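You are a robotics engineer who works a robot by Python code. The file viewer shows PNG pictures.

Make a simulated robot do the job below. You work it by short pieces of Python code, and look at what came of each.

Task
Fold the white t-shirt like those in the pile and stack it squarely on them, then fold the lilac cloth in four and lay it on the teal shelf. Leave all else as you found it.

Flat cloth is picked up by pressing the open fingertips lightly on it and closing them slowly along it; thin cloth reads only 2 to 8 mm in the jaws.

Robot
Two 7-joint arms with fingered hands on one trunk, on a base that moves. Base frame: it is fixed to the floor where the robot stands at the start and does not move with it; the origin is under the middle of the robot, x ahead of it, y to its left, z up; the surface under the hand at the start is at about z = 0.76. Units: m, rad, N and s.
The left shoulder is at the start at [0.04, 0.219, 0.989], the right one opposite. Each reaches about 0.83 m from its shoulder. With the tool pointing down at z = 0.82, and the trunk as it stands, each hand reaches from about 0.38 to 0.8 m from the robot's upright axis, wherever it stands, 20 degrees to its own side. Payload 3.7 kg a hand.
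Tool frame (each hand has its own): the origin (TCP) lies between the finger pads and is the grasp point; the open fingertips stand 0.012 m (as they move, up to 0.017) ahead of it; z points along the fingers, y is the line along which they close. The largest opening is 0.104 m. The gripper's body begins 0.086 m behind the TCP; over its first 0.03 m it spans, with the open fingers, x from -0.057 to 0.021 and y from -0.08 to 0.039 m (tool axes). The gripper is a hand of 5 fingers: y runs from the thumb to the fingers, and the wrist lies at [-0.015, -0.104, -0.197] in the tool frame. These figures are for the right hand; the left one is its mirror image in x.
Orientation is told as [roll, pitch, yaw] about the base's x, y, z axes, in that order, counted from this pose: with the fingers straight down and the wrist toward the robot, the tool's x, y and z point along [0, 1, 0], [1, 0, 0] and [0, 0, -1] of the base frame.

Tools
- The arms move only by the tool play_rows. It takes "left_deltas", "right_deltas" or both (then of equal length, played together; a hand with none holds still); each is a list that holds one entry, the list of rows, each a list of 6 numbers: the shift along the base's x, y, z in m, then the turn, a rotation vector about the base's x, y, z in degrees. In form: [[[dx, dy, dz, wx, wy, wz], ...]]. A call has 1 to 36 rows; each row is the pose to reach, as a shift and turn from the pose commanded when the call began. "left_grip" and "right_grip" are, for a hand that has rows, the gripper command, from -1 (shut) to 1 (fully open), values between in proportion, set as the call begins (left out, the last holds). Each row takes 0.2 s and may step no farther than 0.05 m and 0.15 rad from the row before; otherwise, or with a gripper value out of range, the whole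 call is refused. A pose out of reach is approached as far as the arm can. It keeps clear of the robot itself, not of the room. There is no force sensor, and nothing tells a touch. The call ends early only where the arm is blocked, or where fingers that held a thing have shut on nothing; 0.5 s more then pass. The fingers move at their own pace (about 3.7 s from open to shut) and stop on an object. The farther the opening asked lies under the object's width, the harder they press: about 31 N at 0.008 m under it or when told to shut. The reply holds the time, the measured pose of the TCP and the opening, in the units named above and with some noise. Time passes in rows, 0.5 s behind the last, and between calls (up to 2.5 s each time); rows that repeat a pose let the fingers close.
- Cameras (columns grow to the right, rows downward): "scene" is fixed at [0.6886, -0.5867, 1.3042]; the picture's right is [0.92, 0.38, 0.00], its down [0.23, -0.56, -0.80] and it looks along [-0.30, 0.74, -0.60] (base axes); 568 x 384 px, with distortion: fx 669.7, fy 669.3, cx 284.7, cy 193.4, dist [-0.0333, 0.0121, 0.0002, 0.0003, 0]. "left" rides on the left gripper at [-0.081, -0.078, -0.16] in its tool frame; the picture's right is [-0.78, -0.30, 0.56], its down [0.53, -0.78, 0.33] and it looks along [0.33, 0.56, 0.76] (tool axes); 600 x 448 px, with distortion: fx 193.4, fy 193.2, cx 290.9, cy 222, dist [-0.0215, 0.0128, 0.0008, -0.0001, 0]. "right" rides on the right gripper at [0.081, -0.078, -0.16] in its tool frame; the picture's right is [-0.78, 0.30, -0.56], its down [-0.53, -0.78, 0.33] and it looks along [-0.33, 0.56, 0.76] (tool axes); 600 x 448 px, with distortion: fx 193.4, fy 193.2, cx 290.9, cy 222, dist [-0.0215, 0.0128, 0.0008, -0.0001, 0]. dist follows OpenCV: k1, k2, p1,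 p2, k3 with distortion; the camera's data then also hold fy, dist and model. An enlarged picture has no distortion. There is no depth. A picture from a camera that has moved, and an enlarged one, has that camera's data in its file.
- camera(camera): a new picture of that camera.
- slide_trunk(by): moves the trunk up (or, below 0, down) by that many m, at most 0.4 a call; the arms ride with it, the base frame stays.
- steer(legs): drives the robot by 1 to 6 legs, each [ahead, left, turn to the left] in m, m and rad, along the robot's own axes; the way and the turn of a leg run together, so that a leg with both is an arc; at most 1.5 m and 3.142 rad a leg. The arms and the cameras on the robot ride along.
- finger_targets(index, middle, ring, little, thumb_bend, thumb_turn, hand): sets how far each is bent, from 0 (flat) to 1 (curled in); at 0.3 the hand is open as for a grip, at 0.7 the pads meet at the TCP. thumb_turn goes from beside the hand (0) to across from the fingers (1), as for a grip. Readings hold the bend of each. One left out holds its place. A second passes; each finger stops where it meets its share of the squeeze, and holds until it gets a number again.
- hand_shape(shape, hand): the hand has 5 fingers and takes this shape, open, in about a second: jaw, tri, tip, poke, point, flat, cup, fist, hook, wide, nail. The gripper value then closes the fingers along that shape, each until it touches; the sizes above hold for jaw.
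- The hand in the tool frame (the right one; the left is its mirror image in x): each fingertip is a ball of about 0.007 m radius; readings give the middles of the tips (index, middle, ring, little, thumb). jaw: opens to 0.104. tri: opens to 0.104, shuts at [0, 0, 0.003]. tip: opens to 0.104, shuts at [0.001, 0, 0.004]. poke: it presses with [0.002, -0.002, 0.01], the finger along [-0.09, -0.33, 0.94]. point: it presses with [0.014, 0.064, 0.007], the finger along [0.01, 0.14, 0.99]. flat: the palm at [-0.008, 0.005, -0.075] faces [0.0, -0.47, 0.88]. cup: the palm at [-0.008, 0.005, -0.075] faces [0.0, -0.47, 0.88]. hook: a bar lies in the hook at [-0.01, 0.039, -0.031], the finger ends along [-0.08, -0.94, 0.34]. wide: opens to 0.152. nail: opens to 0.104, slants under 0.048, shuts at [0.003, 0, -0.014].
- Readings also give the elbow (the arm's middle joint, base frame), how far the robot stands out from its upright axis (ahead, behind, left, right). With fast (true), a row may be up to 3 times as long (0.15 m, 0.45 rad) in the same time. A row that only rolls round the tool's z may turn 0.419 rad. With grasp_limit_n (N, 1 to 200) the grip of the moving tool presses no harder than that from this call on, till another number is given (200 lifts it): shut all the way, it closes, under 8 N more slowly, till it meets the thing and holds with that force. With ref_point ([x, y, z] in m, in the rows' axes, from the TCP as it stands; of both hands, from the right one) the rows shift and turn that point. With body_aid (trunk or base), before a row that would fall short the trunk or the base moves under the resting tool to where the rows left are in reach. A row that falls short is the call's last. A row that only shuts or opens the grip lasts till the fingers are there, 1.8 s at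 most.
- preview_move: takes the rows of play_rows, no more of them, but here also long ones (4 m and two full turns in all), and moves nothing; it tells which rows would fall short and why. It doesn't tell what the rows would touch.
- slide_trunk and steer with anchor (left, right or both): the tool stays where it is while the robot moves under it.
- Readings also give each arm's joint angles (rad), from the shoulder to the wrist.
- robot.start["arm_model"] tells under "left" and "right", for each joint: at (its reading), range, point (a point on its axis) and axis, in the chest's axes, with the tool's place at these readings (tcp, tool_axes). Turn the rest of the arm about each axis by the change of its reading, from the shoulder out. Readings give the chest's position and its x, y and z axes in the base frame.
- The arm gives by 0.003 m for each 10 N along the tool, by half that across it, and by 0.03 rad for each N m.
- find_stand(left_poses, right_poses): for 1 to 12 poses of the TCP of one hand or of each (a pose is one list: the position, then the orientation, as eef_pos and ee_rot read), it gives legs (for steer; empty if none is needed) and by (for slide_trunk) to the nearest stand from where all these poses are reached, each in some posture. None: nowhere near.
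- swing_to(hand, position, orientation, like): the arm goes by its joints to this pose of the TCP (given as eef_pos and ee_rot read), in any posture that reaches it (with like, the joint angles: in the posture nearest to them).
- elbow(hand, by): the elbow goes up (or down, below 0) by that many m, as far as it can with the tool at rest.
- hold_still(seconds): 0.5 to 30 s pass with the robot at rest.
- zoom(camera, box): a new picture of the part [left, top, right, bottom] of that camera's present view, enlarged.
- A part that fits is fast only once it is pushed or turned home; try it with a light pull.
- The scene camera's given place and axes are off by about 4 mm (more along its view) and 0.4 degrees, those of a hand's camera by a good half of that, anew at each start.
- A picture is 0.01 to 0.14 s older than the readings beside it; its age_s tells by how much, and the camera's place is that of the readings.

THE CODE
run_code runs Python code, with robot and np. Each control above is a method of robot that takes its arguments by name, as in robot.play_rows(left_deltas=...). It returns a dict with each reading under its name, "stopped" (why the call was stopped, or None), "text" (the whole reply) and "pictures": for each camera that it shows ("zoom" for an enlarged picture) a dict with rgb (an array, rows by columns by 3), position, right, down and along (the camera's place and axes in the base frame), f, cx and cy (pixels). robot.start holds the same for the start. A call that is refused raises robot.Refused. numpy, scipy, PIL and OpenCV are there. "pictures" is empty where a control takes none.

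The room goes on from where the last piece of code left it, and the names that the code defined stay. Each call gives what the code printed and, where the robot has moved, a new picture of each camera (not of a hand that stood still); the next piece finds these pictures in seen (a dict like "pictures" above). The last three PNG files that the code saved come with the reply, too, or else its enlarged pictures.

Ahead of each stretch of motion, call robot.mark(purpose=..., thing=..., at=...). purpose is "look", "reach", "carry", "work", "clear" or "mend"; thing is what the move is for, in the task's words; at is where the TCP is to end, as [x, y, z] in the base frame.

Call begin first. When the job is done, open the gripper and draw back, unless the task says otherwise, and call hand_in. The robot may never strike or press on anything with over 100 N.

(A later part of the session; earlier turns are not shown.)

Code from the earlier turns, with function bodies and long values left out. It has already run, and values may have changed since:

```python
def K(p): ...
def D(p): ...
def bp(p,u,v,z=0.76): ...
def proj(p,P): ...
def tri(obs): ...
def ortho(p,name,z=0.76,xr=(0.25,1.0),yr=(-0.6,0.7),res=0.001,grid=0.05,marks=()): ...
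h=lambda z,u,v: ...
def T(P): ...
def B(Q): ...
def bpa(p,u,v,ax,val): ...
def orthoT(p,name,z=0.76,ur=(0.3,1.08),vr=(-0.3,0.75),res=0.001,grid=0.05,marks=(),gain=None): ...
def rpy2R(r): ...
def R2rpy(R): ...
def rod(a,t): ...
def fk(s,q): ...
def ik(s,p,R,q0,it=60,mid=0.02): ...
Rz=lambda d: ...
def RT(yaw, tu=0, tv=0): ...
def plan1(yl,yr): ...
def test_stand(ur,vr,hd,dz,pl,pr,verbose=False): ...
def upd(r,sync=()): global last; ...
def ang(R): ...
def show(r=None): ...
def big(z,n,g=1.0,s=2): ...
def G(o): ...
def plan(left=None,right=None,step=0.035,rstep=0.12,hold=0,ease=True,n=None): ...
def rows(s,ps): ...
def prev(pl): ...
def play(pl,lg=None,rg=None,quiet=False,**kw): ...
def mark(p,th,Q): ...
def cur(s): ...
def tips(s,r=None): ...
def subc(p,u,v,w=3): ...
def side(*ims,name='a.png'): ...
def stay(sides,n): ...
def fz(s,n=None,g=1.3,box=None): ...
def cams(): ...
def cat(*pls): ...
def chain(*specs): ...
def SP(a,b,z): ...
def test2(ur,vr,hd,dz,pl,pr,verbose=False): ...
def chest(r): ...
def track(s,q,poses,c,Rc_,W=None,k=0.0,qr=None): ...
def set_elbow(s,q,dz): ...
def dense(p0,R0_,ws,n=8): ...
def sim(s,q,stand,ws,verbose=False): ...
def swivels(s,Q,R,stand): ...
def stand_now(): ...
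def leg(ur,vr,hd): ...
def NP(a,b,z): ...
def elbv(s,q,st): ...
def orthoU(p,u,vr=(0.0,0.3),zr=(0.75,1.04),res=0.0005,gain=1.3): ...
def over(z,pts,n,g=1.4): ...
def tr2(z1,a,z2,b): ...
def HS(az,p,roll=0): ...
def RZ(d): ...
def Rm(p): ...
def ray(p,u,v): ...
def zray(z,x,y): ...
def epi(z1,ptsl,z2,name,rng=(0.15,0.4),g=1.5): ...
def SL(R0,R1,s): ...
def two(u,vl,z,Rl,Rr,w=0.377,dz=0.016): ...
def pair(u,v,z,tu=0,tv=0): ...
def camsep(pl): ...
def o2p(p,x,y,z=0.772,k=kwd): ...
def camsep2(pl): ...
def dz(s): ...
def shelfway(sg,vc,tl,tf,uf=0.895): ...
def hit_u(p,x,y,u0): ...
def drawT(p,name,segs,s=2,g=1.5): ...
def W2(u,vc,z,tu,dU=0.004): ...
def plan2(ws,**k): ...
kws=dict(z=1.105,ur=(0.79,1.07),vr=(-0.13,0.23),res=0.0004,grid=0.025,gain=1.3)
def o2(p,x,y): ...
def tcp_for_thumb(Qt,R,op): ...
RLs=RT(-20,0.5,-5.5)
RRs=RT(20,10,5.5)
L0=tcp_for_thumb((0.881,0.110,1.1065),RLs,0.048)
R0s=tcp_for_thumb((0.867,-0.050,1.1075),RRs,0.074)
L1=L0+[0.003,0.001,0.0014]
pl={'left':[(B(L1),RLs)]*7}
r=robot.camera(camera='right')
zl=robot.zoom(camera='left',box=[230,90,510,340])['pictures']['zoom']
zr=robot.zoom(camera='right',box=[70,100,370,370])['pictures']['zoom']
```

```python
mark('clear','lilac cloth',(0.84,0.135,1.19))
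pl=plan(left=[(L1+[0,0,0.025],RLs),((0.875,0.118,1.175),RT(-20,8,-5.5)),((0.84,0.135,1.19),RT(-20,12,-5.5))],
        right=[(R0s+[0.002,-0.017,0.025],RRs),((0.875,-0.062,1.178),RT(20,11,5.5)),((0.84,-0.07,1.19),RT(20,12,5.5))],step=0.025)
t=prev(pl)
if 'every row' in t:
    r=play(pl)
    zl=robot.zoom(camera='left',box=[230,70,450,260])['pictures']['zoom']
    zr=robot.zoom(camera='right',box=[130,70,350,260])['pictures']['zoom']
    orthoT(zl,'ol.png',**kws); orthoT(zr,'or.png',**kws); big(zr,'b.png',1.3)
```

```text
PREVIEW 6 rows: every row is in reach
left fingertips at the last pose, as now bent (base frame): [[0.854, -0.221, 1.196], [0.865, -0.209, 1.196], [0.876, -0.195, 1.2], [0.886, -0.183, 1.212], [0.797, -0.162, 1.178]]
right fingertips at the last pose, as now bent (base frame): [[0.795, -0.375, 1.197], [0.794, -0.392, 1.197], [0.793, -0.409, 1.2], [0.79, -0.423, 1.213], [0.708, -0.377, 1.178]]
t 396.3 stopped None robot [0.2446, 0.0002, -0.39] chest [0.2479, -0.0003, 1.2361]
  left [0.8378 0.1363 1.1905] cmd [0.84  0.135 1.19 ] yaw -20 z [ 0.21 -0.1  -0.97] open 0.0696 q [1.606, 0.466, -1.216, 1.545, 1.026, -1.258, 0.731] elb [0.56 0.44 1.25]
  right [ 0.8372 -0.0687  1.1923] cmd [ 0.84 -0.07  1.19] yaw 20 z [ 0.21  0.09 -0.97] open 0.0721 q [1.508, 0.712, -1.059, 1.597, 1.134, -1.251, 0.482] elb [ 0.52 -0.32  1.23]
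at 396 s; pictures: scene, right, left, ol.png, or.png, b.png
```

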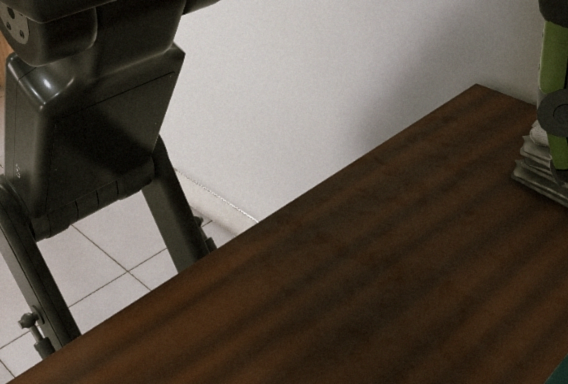

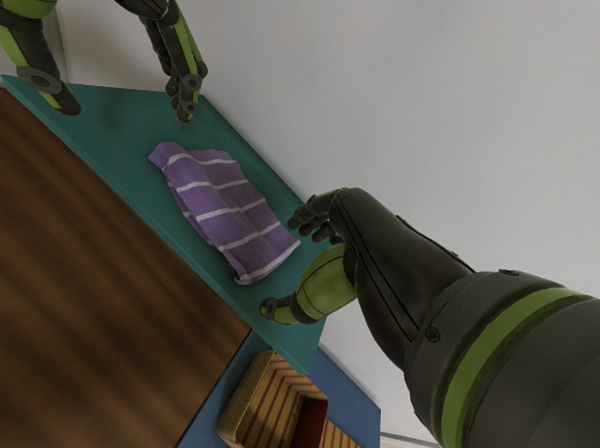

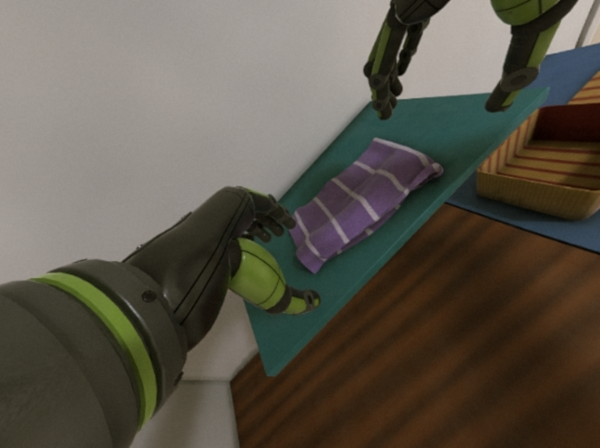

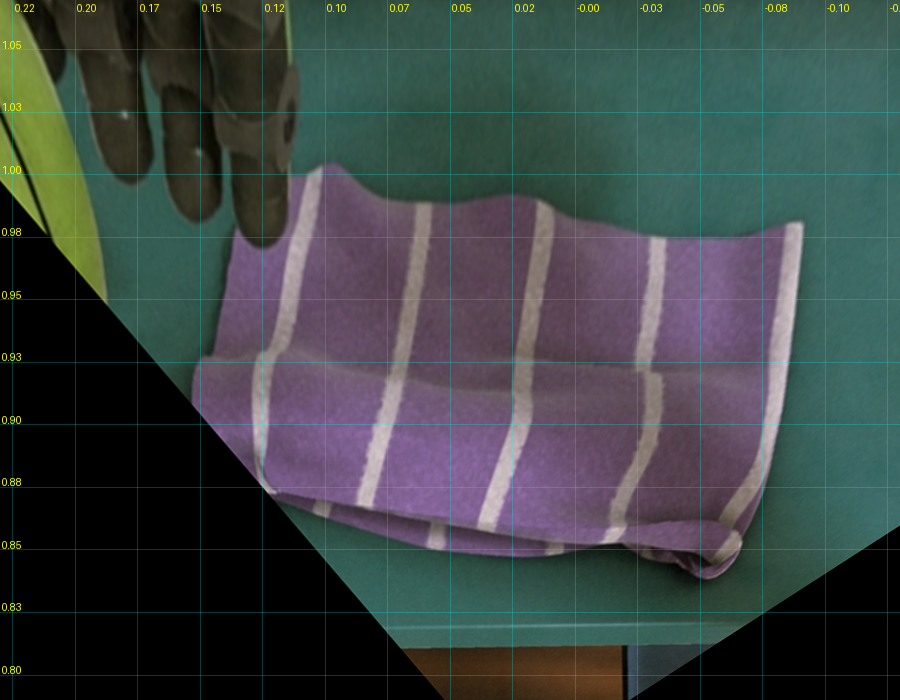

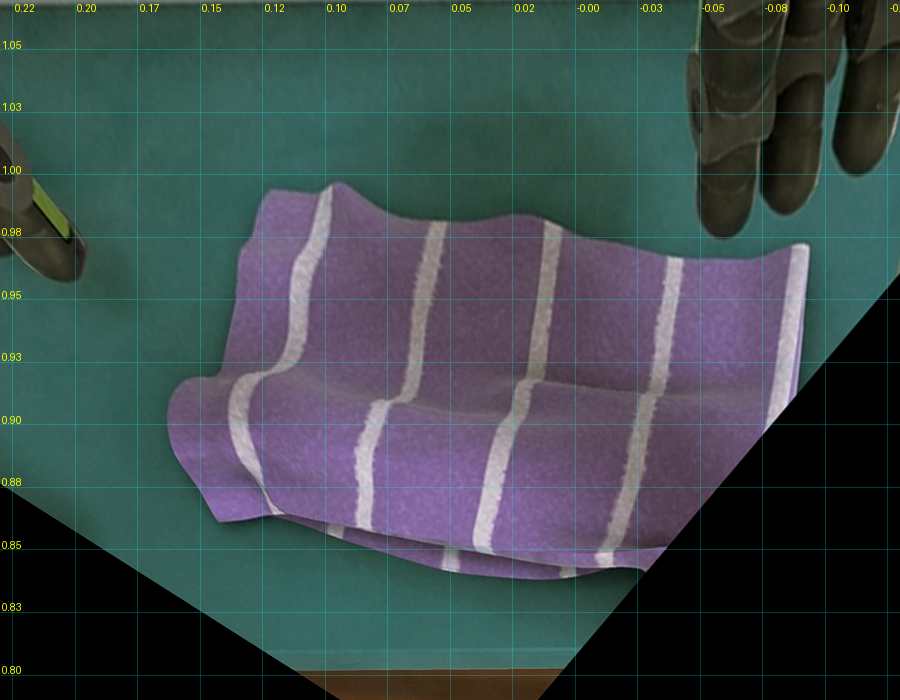

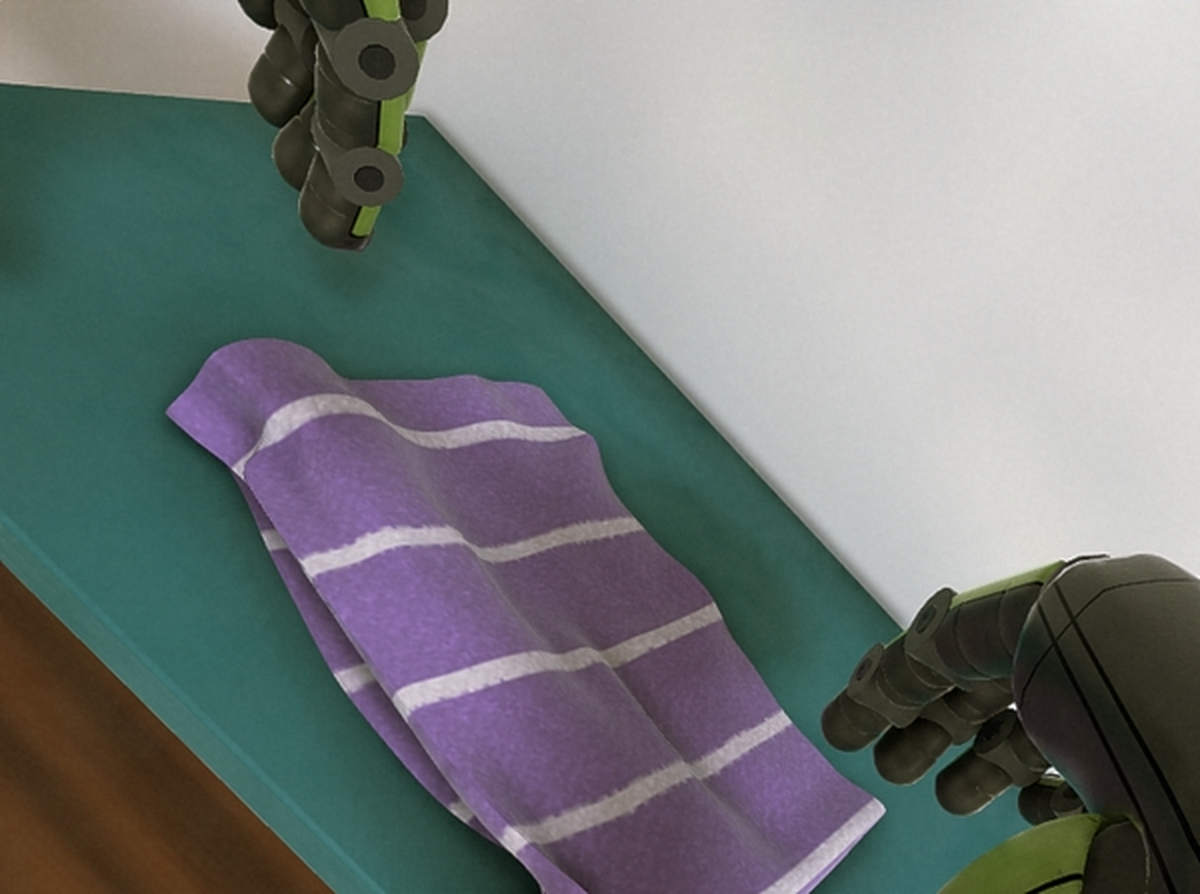

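```python
RLs=RT(-20,-0.5,-5); RRs=RT(20,-0.5,5)
L0=tcp_for_thumb((0.885,0.110,1.106),RLs,0.069); R0s=tcp_for_thumb((0.872,-0.048,1.106),RRs,0.073)
L0[2]=1.1112; R0s[2]=1.1112
print(L0,R0s)
pl=plan(left=[(L0+[-0.006,0.004,0.035],RT(-20,2,-5)),(L0,RLs)],right=[(R0s+[-0.006,-0.004,0.035],RT(20,2,5)),(R0s,RRs)],step=0.018)
t=prev(pl); print(camsep2(pl))
if 'every row' in t:
    mark('mend','lilac cloth',L0)
    r=play(pl)
    print(tips('left')); print(tips('right'))
    zl=robot.zoom(camera='left',box=[230,90,510,340])['pictures']['zoom']
    zr=robot.zoom(camera='right',box=[70,100,370,370])['pictures']['zoom']
    big(zl,'a.png',1.3); big(zr,'b.png',1.3)
```

```text
[0.924  0.0963 1.1112] [ 0.9129 -0.0336  1.1112]
PREVIEW 9 rows: every row is in reach
left fingertips at the last pose, as now bent (base frame): [[0.917, -0.289, 1.109], [0.929, -0.276, 1.108], [0.94, -0.264, 1.11], [0.952, -0.253, 1.122], [0.86, -0.229, 1.108]]
right fingertips at the last pose, as now bent (base frame): [[0.876, -0.368, 1.11], [0.876, -0.385, 1.108], [0.875, -0.402, 1.111], [0.875, -0.417, 1.123], [0.787, -0.371, 1.108]]
[0.126 0.11  0.097 0.086 0.076 0.069 0.065 0.061 0.06 ]
t 398.7 stopped None robot [0.2446, 0.0002, -0.39] chest [0.2482, -0.0006, 1.2362]
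  left [0.9221 0.0972 1.1139] cmd [0.924  0.0963 1.1112] yaw -20 z [-0.   -0.09 -1.  ] open 0.0689 q [1.567, 0.08, -1.196, 0.744, 1.169, -1.148, 0.318] elb [0.58 0.32 1.24]
  right [ 0.9107 -0.0319  1.1138] cmd [ 0.9129 -0.0336  1.1112] yaw 20 z [-0.    0.08 -1.  ] open 0.0731 q [1.491, 0.38, -1.101, 1.005, 1.19, -1.22, 0.23] elb [ 0.57 -0.23  1.22]
[[0.9589 0.0772 1.1108]
 [0.964  0.0933 1.1104]
 [0.9699 0.1093 1.1121]
 [0.9769 0.1243 1.1232]
 [0.8829 0.1115 1.1096]]
[[ 0.9492 -0.0108  1.1113]
 [ 0.9566 -0.0255  1.1103]
 [ 0.9614 -0.0433  1.1127]
 [ 0.9671 -0.0566  1.1248]
 [ 0.8687 -0.0465  1.1103]]
at 399 s; pictures: scene, right, left, a.png, b.png
```

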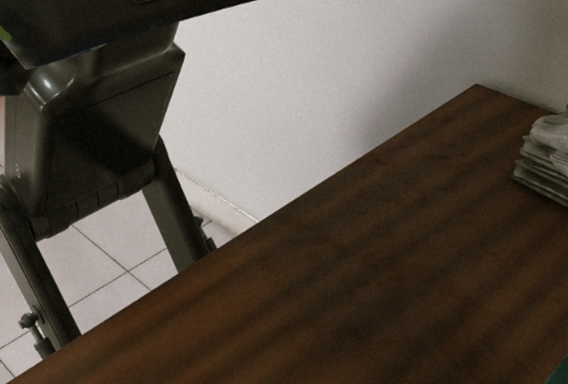

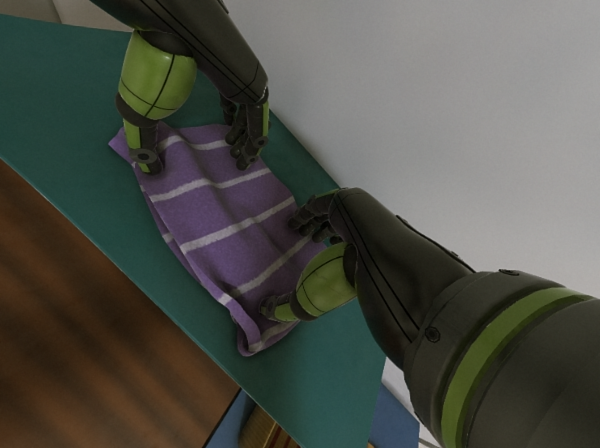

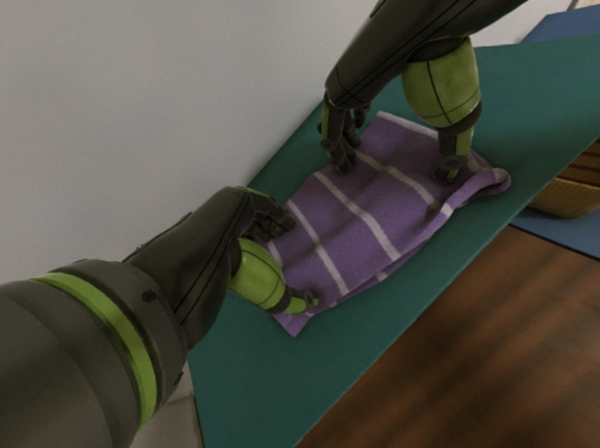

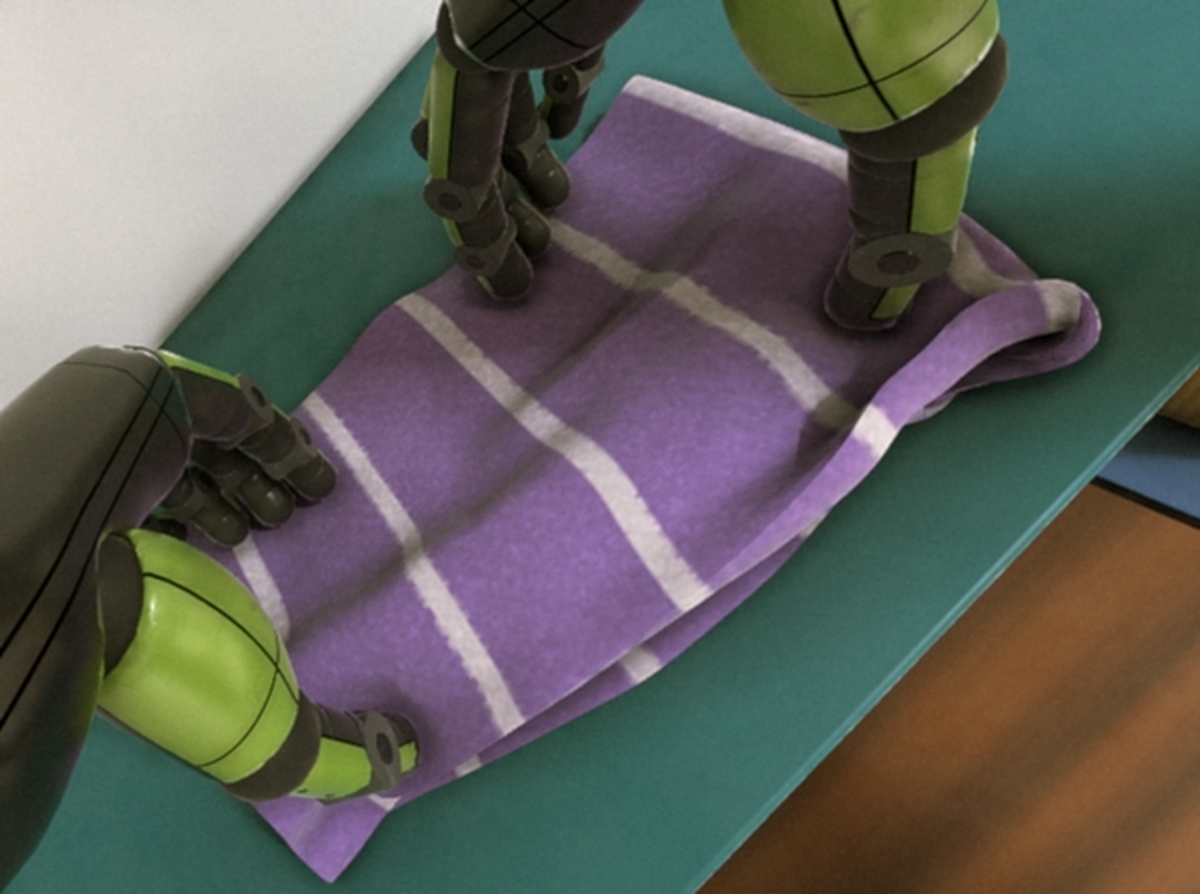

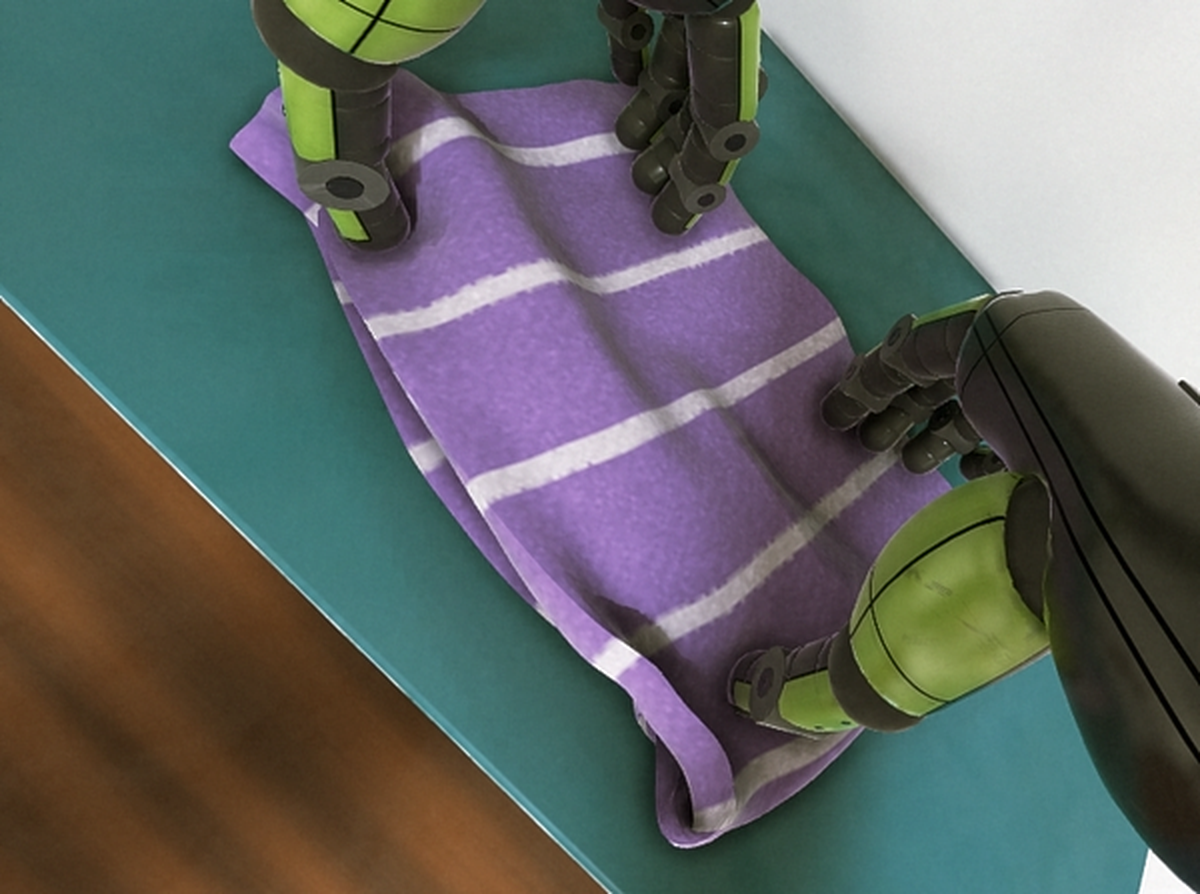

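```python
L1=L0+[0.008,0.003,0]; R1=R0s+[0.014,-0.003,0]
mark('mend','lilac cloth',L1)
pl=plan(left=[(L1,RLs)],right=[(R1,RRs)],n=8,hold=6)
t=prev(pl)
if 'every row' in t:
    r=play(pl,lg=G(0.094),rg=G(0.090))
    print(tips('left')); print(tips('right'))
    zl=robot.zoom(camera='left',box=[230,90,510,340])['pictures']['zoom']
    zr=robot.zoom(camera='right',box=[70,100,370,370])['pictures']['zoom']
    big(zl,'a.png',1.3); big(zr,'b.png',1.3)
```

```text
PREVIEW 14 rows: every row is in reach
left fingertips at the last pose, as now bent (base frame): [[0.926, -0.289, 1.109], [0.937, -0.277, 1.108], [0.949, -0.264, 1.11], [0.961, -0.253, 1.122], [0.868, -0.229, 1.108]]
right fingertips at the last pose, as now bent (base frame): [[0.888, -0.376, 1.11], [0.889, -0.393, 1.108], [0.887, -0.41, 1.111], [0.887, -0.425, 1.123], [0.799, -0.379, 1.107]]
t 402.2 stopped None robot [0.2446, 0.0002, -0.39] chest [0.2482, -0.0007, 1.2359]
  left [0.9309 0.1    1.1125] cmd [0.932  0.0993 1.1112] yaw -20 z [-0.   -0.09 -1.  ] open 0.0847 q [1.573, 0.052, -1.185, 0.668, 1.176, -1.129, 0.267] elb [0.58 0.31 1.25]
  right [ 0.925  -0.035   1.1137] cmd [ 0.9269 -0.0366  1.1112] yaw 20 z [-0.01  0.08 -1.  ] open 0.0847 q [1.51, 0.332, -1.093, 0.883, 1.203, -1.206, 0.159] elb [ 0.57 -0.21  1.23]
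[[0.9728 0.0777 1.1109]
 [0.9806 0.0938 1.109 ]
 [0.9822 0.1114 1.1114]
 [0.9884 0.1258 1.1232]
 [0.8834 0.1163 1.1082]]
[[ 0.9671 -0.013   1.1116]
 [ 0.9732 -0.0282  1.1101]
 [ 0.9752 -0.0465  1.1119]
 [ 0.9812 -0.0609  1.1241]
 [ 0.8779 -0.0518  1.1084]]
at 402 s; pictures: scene, right, left, a.png, b.png
```

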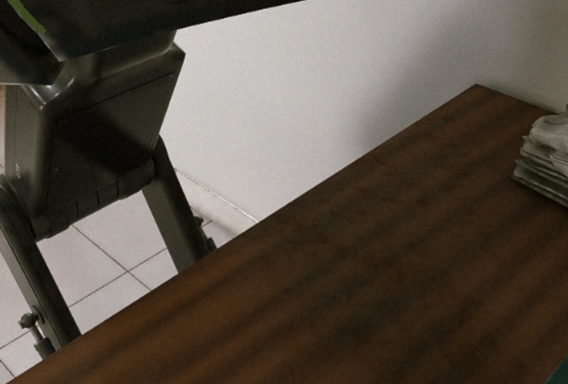

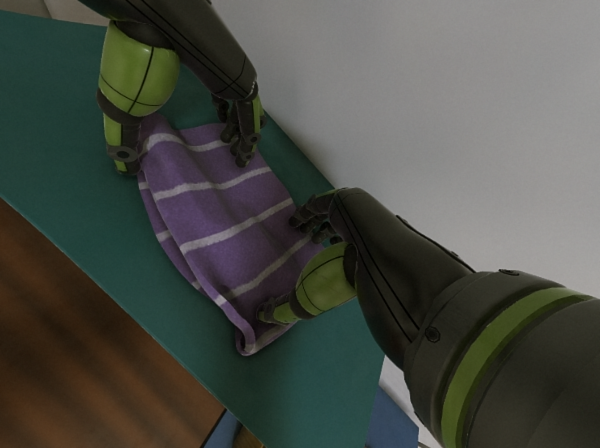

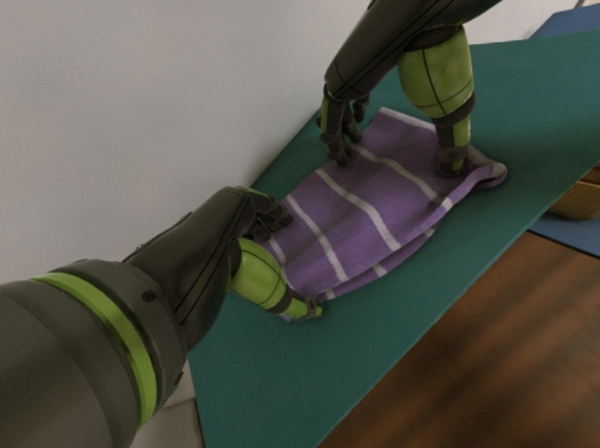

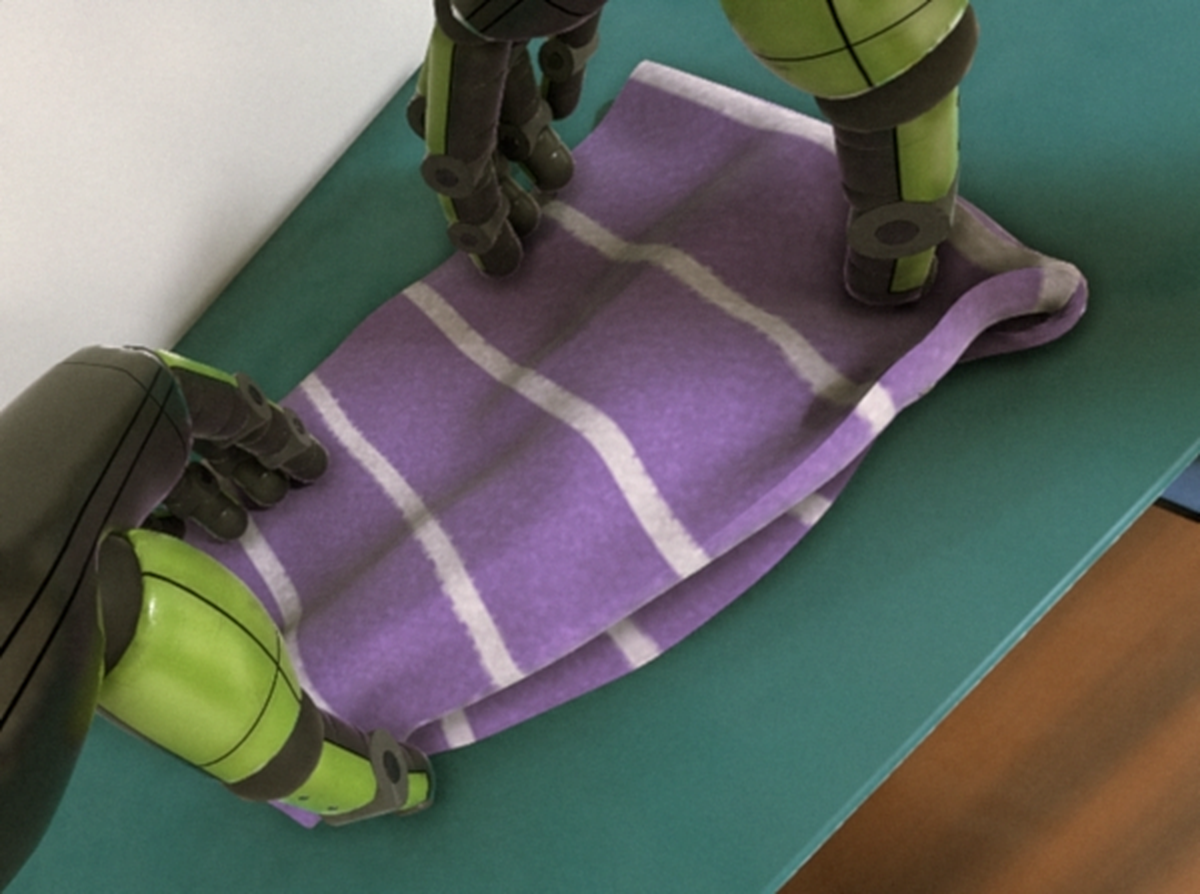

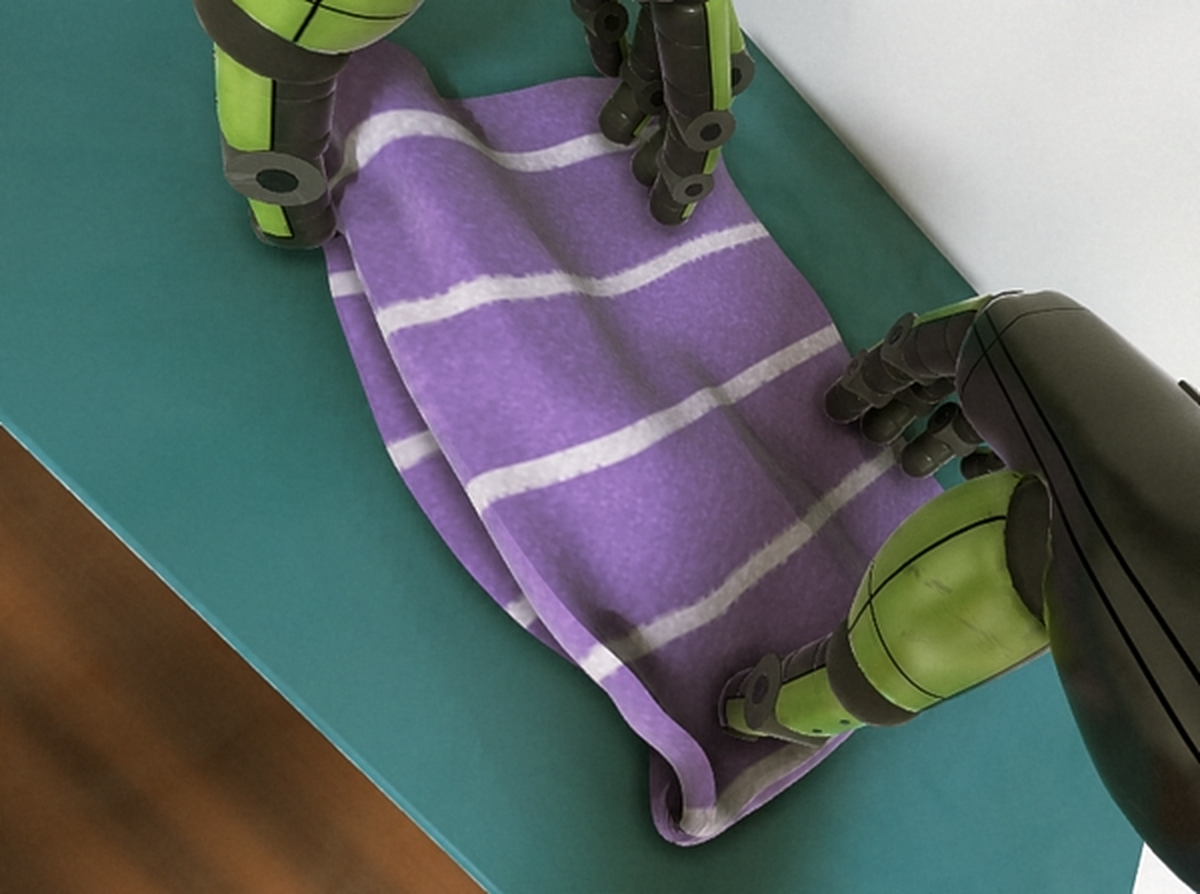

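```python
mark('clear','lilac cloth',(0.82,0.27,1.17))
pl=plan(left=[(L1+[-0.003,0.002,0.028],RLs),((0.875,0.17,1.175),RT(-20,10,-5)),((0.82,0.27,1.17),RT(-25,20,-5))],
        right=[(R1+[-0.003,0,0.028],RRs),((0.875,-0.05,1.18),RT(20,10,5)),((0.80,-0.06,1.18),RT(20,20,5))],step=0.03)
t=prev(pl)
if 'every row' in t:
    r=play(pl)
    c3=cams()
    for s in ('left','right'):
        uv=proj(c3[s],B(np.array([[0.86,0.16,1.1],[1.02,0.15,1.1],[1.0,-0.1,1.1],[0.85,-0.08,1.1]])))
        bx=[max(0,uv[:,0].min()-15),max(0,uv[:,1].min()-25),min(600,uv[:,0].max()+15),min(448,uv[:,1].max()+15)]
        z=robot.zoom(camera=s,box=[int(x) for x in bx])['pictures']['zoom']
        if s=='left': zl=z
        else: zr=z
    big(zl,'a.png',1.5); big(zr,'b.png',1.5); orthoT(zr,'or.png',**kws)
```

```text
PREVIEW 9 rows: every row is in reach
left fingertips at the last pose, as now bent (base frame): [[0.887, -0.095, 1.183], [0.9, -0.084, 1.185], [0.908, -0.068, 1.188], [0.916, -0.056, 1.201], [0.829, -0.022, 1.15]]
right fingertips at the last pose, as now bent (base frame): [[0.763, -0.35, 1.193], [0.763, -0.367, 1.194], [0.757, -0.384, 1.197], [0.753, -0.398, 1.21], [0.672, -0.354, 1.159]]
t 405.4 stopped None robot [0.2446, 0.0002, -0.39] chest [0.2477, 0.0005, 1.236]
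  left [0.8184 0.2718 1.1702] cmd [0.82 0.27 1.17] yaw -26 z [ 0.34 -0.09 -0.94] open 0.0959 q [1.477, 0.902, -1.164, 1.81, 1.08, -1.031, 0.501] elb [0.48 0.55 1.22]
  right [ 0.7985 -0.0592  1.1811] cmd [ 0.8  -0.06  1.18] yaw 21 z [ 0.34  0.08 -0.94] open 0.0892 q [1.442, 0.829, -1.079, 1.899, 0.962, -1.197, 0.675] elb [ 0.49 -0.35  1.22]
at 405 s; pictures: scene, right, left, a.png, b.png, or.png
```

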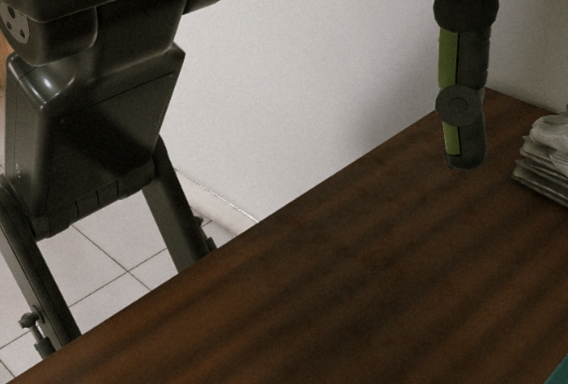

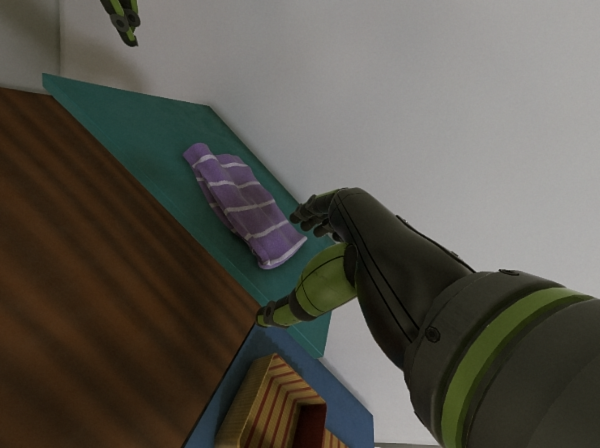

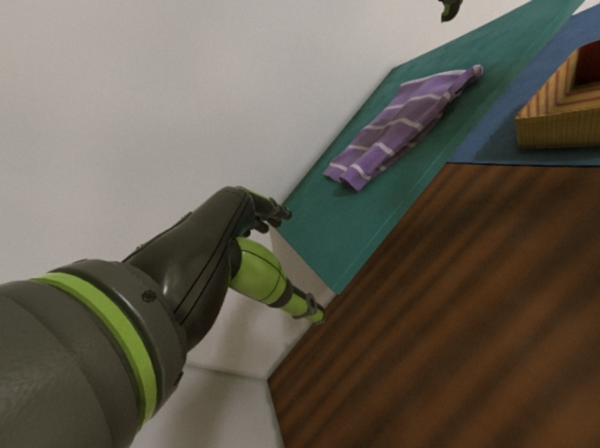

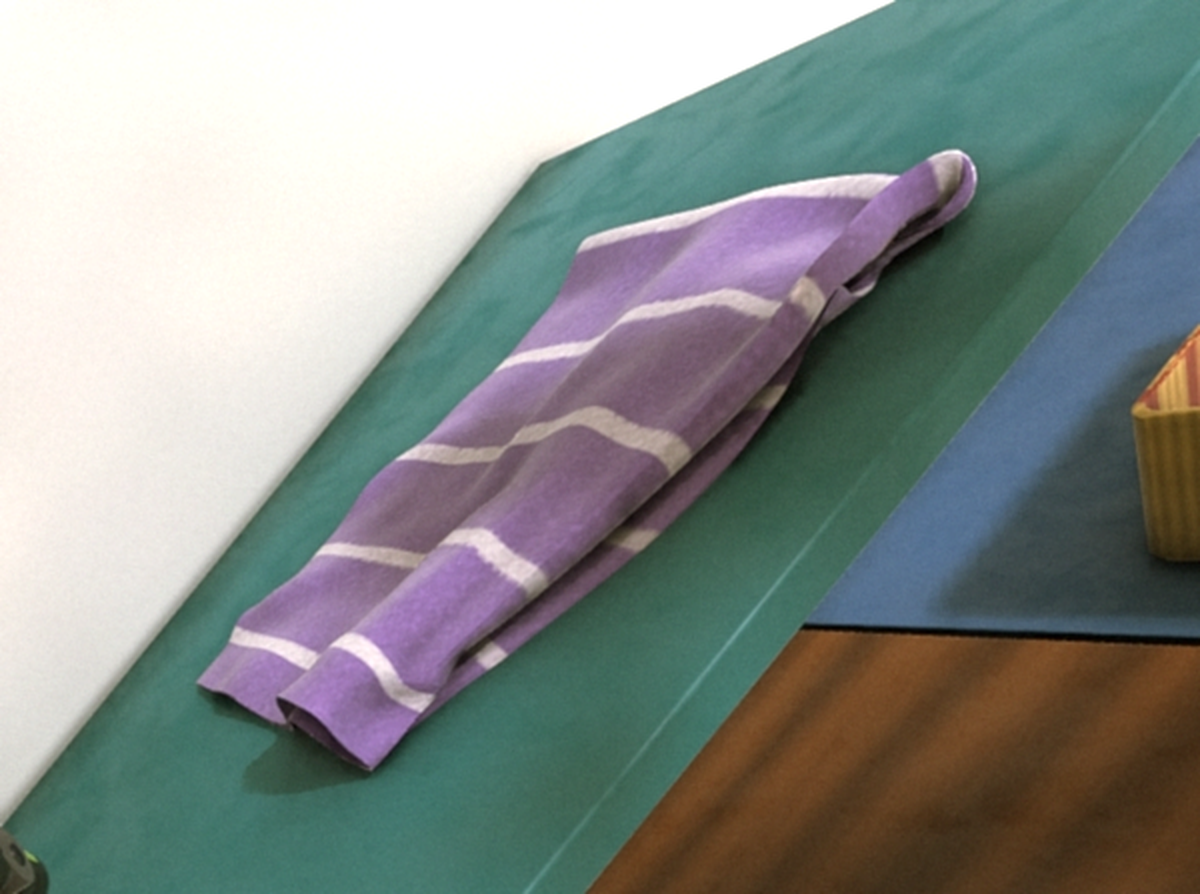

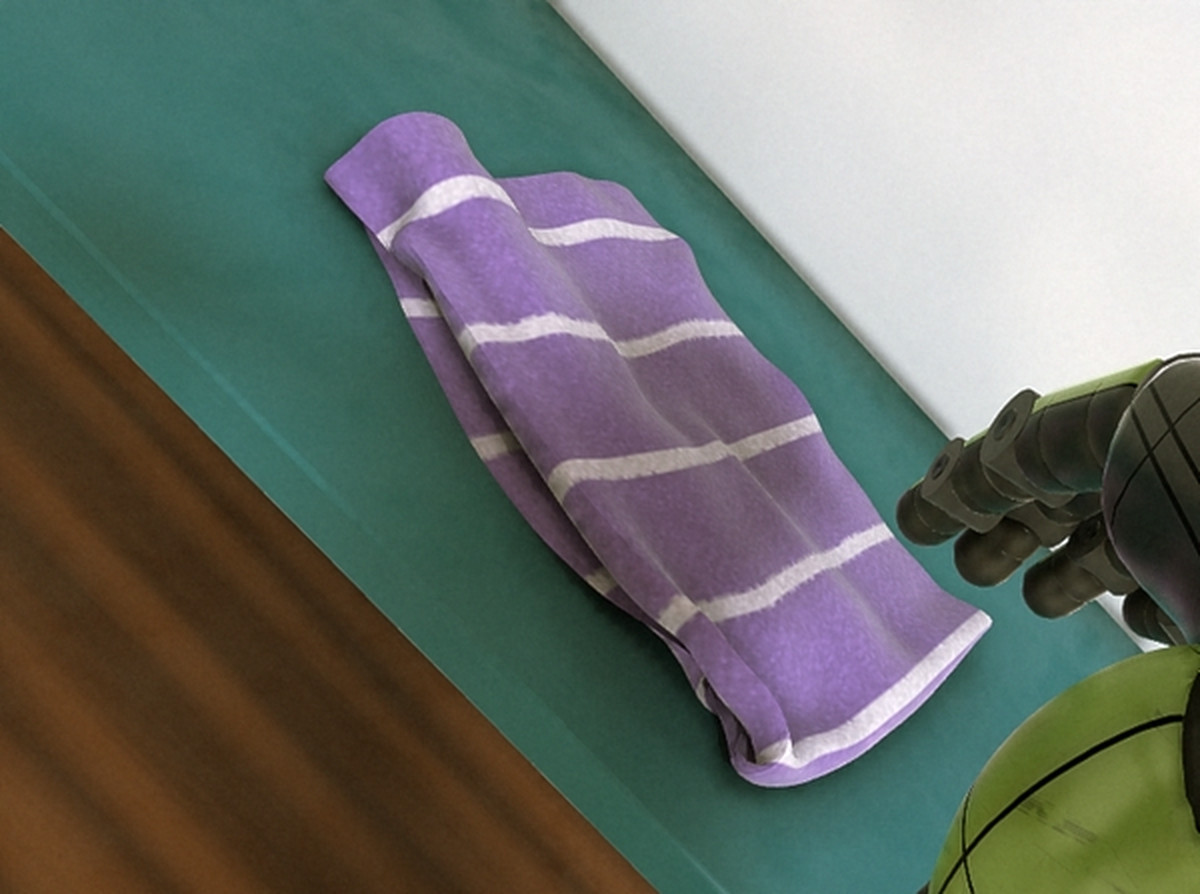

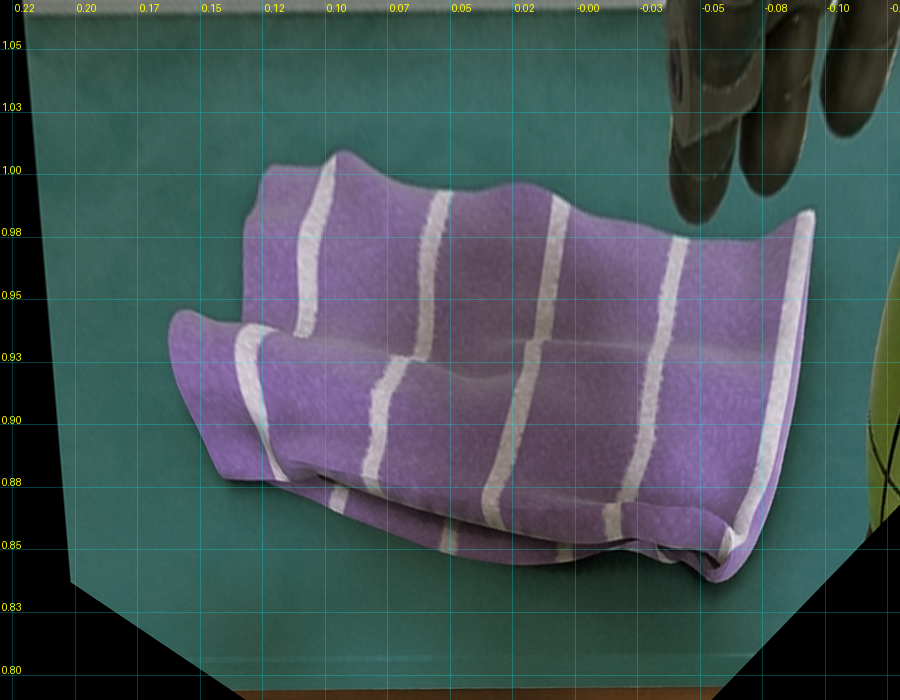

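```python
pts={'s1 top':((350,642),(468,183)),'s1 near':((428,703),(385,241)),'s1 far':((234,635),(677,235)),'s2 top':((478,538),(548,322)),'s2 near':((540,588),(468,345)),'s2 far':((322,549),(738,328)),
's3 top':((597,415),(640,465)),'s3 near':((682,462),(558,487)),'s3 far':((401,455),(817,424)),'s4 near':((815,305),(672,622)),'s4 far':((500,364),(888,532)),'s5 far':((580,245),(987,620)),'s5 near':((950,165),(772,752)),
'top corner near':((371,769),(326,176)),'low s2':((497,662),(405,308)),'low s3':((648,540),(480,450)),'hump end':((279,698),(425,113))}
for n,(a,b) in pts.items():
    P,e=tr2(zl,a,zr,b); print(n,np.round(T(P),4),np.round(e,4))
uv=proj(c3['left'],B(np.array([[0.93,0.145,1.11]])))[0]
z=robot.zoom(camera='left',box=[int(uv[0]-40),int(uv[1]-35),int(uv[0]+40),int(uv[1]+25)])['pictures']['zoom']; big(z,'c.png',1.8)
```

```text
s1 top [0.9084 0.1211 1.1225] [0.0029 0.0029]
s1 near [0.8893 0.1225 1.0997] [0.0023 0.0023]
s1 far [1.0255 0.1024 1.0964] [0.0006 0.0006]
s2 top [0.8989 0.0742 1.1166] [0.0031 0.0031]
s2 near [0.8785 0.0809 1.1042] [0.0018 0.0018]
s2 far [1.011  0.0559 1.0969] [0.0012 0.0012]
s3 top [0.8925 0.0251 1.1132] [0.0055 0.0055]
s3 near [0.8676 0.0332 1.1024] [0.0021 0.0021]
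s3 far [1.0078 0.0065 1.0968] [0.0023 0.0023]
s4 near [ 0.86   -0.0158  1.1071] [0.0031 0.0031]
s4 far [ 0.9991 -0.0443  1.0925] [0.0025 0.0025]
s5 far [ 0.996  -0.0961  1.1005] [0.0026 0.0026]
s5 near [ 0.8524 -0.0594  1.1084] [0.0033 0.0033]
top corner near [0.8913 0.1483 1.0986] [0.0024 0.0024]
low s2 [0.8805 0.1024 1.096 ] [0.0027 0.0027]
low s3 [0.8646 0.0552 1.0951] [0.0031 0.0031]
hump end [0.9153 0.1468 1.1244] [0.0036 0.0036]
at 405 s; pictures: c.png
```

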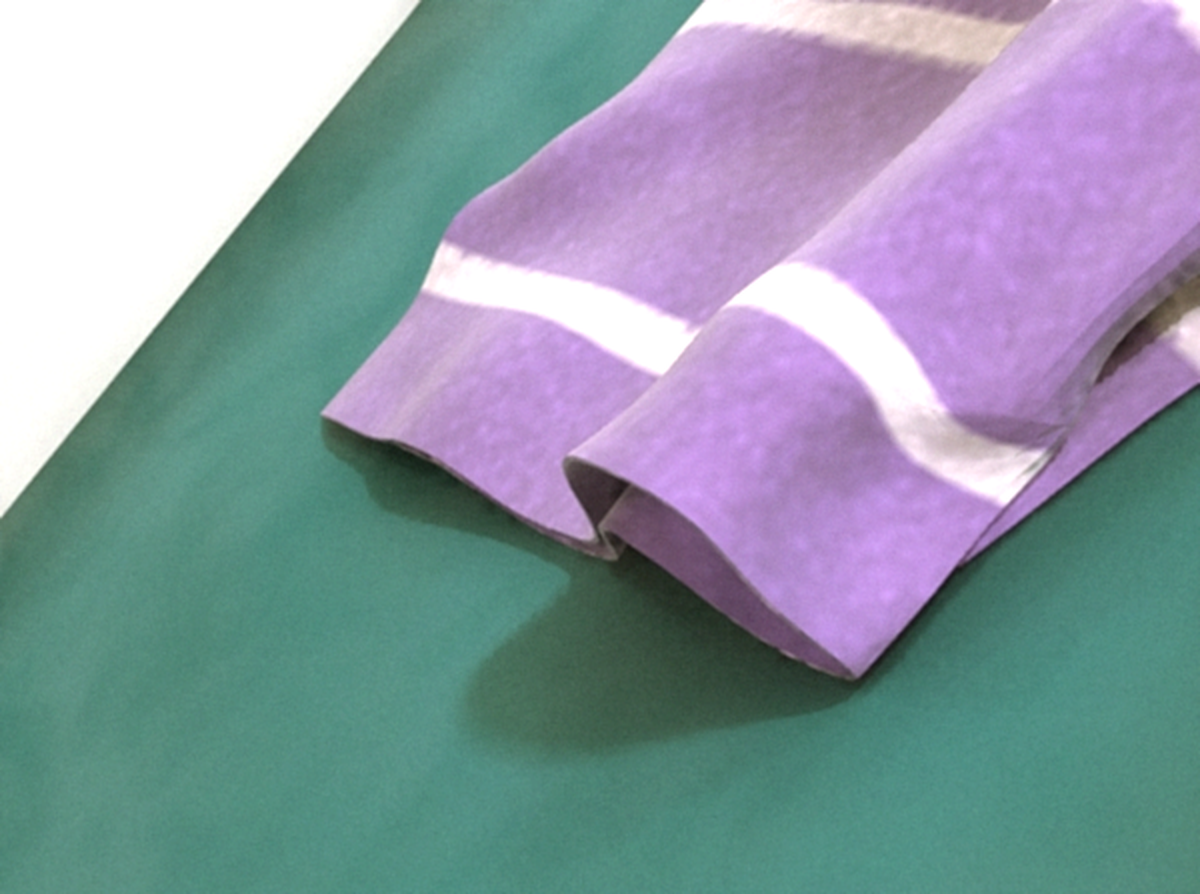

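```python
Rp=RT(-11,-6,-5)
def tcp_mid(Q,R,op=0.094): return T(B(np.array(Q))-R@np.array([0.011,op/2+0.007,0.004]))
A1=tcp_mid((0.912,0.114,1.14),Rp); A2=tcp_mid((0.907,0.112,1.124),Rp); A3=tcp_mid((0.897,0.112,1.1085),Rp)
print(A1,A2,A3)
pl=plan(left=[(A1+[-0.008,0.03,0.025],RT(-14,0,-5)),(A1,Rp),(A2,Rp),(A3,Rp)],step=0.02)
t=prev(pl)
if 'every row' in t:
    mark('mend','lilac cloth',A3)
    r=play(pl)
    print(tips('left'))
    zr=robot.zoom(camera='right',box=[150,110,340,290])['pictures']['zoom']
    zl=robot.zoom(camera='left',box=[220,100,420,280])['pictures']['zoom']
    big(zl,'a.png',1.5); big(zr,'b.png',1.5)
```

```text
[0.8576 0.1141 1.1498] [0.8526 0.1121 1.1338] [0.8426 0.1121 1.1183]
PREVIEW 12 rows: every row is in reach
left fingertips at the last pose, as now bent (base frame): [[0.863, -0.246, 1.111], [0.872, -0.232, 1.109], [0.882, -0.218, 1.111], [0.89, -0.204, 1.126], [0.775, -0.181, 1.12]]
t 408.1 stopped None robot [0.2446, 0.0002, -0.39] chest [0.2475, -0.0006, 1.2361]
  left [0.8409 0.113  1.1194] cmd [0.8426 0.1121 1.1183] yaw -11 z [-0.1  -0.09 -0.99] open 0.0959 q [1.571, 0.286, -1.265, 1.241, 1.155, -1.375, 0.773] elb [0.58 0.38 1.24]
  right [ 0.7982 -0.0603  1.1812] cmd [ 0.8  -0.06  1.18] yaw 21 z [ 0.34  0.08 -0.94] open 0.0892 q [1.442, 0.829, -1.079, 1.902, 0.962, -1.199, 0.675] elb [ 0.49 -0.35  1.22]
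[[0.8937 0.0959 1.1113]
 [0.8949 0.1125 1.1098]
 [0.9001 0.1298 1.1118]
 [0.901  0.1452 1.1267]
 [0.7867 0.1243 1.1205]]
at 408 s; pictures: scene, left, a.png, b.png
```

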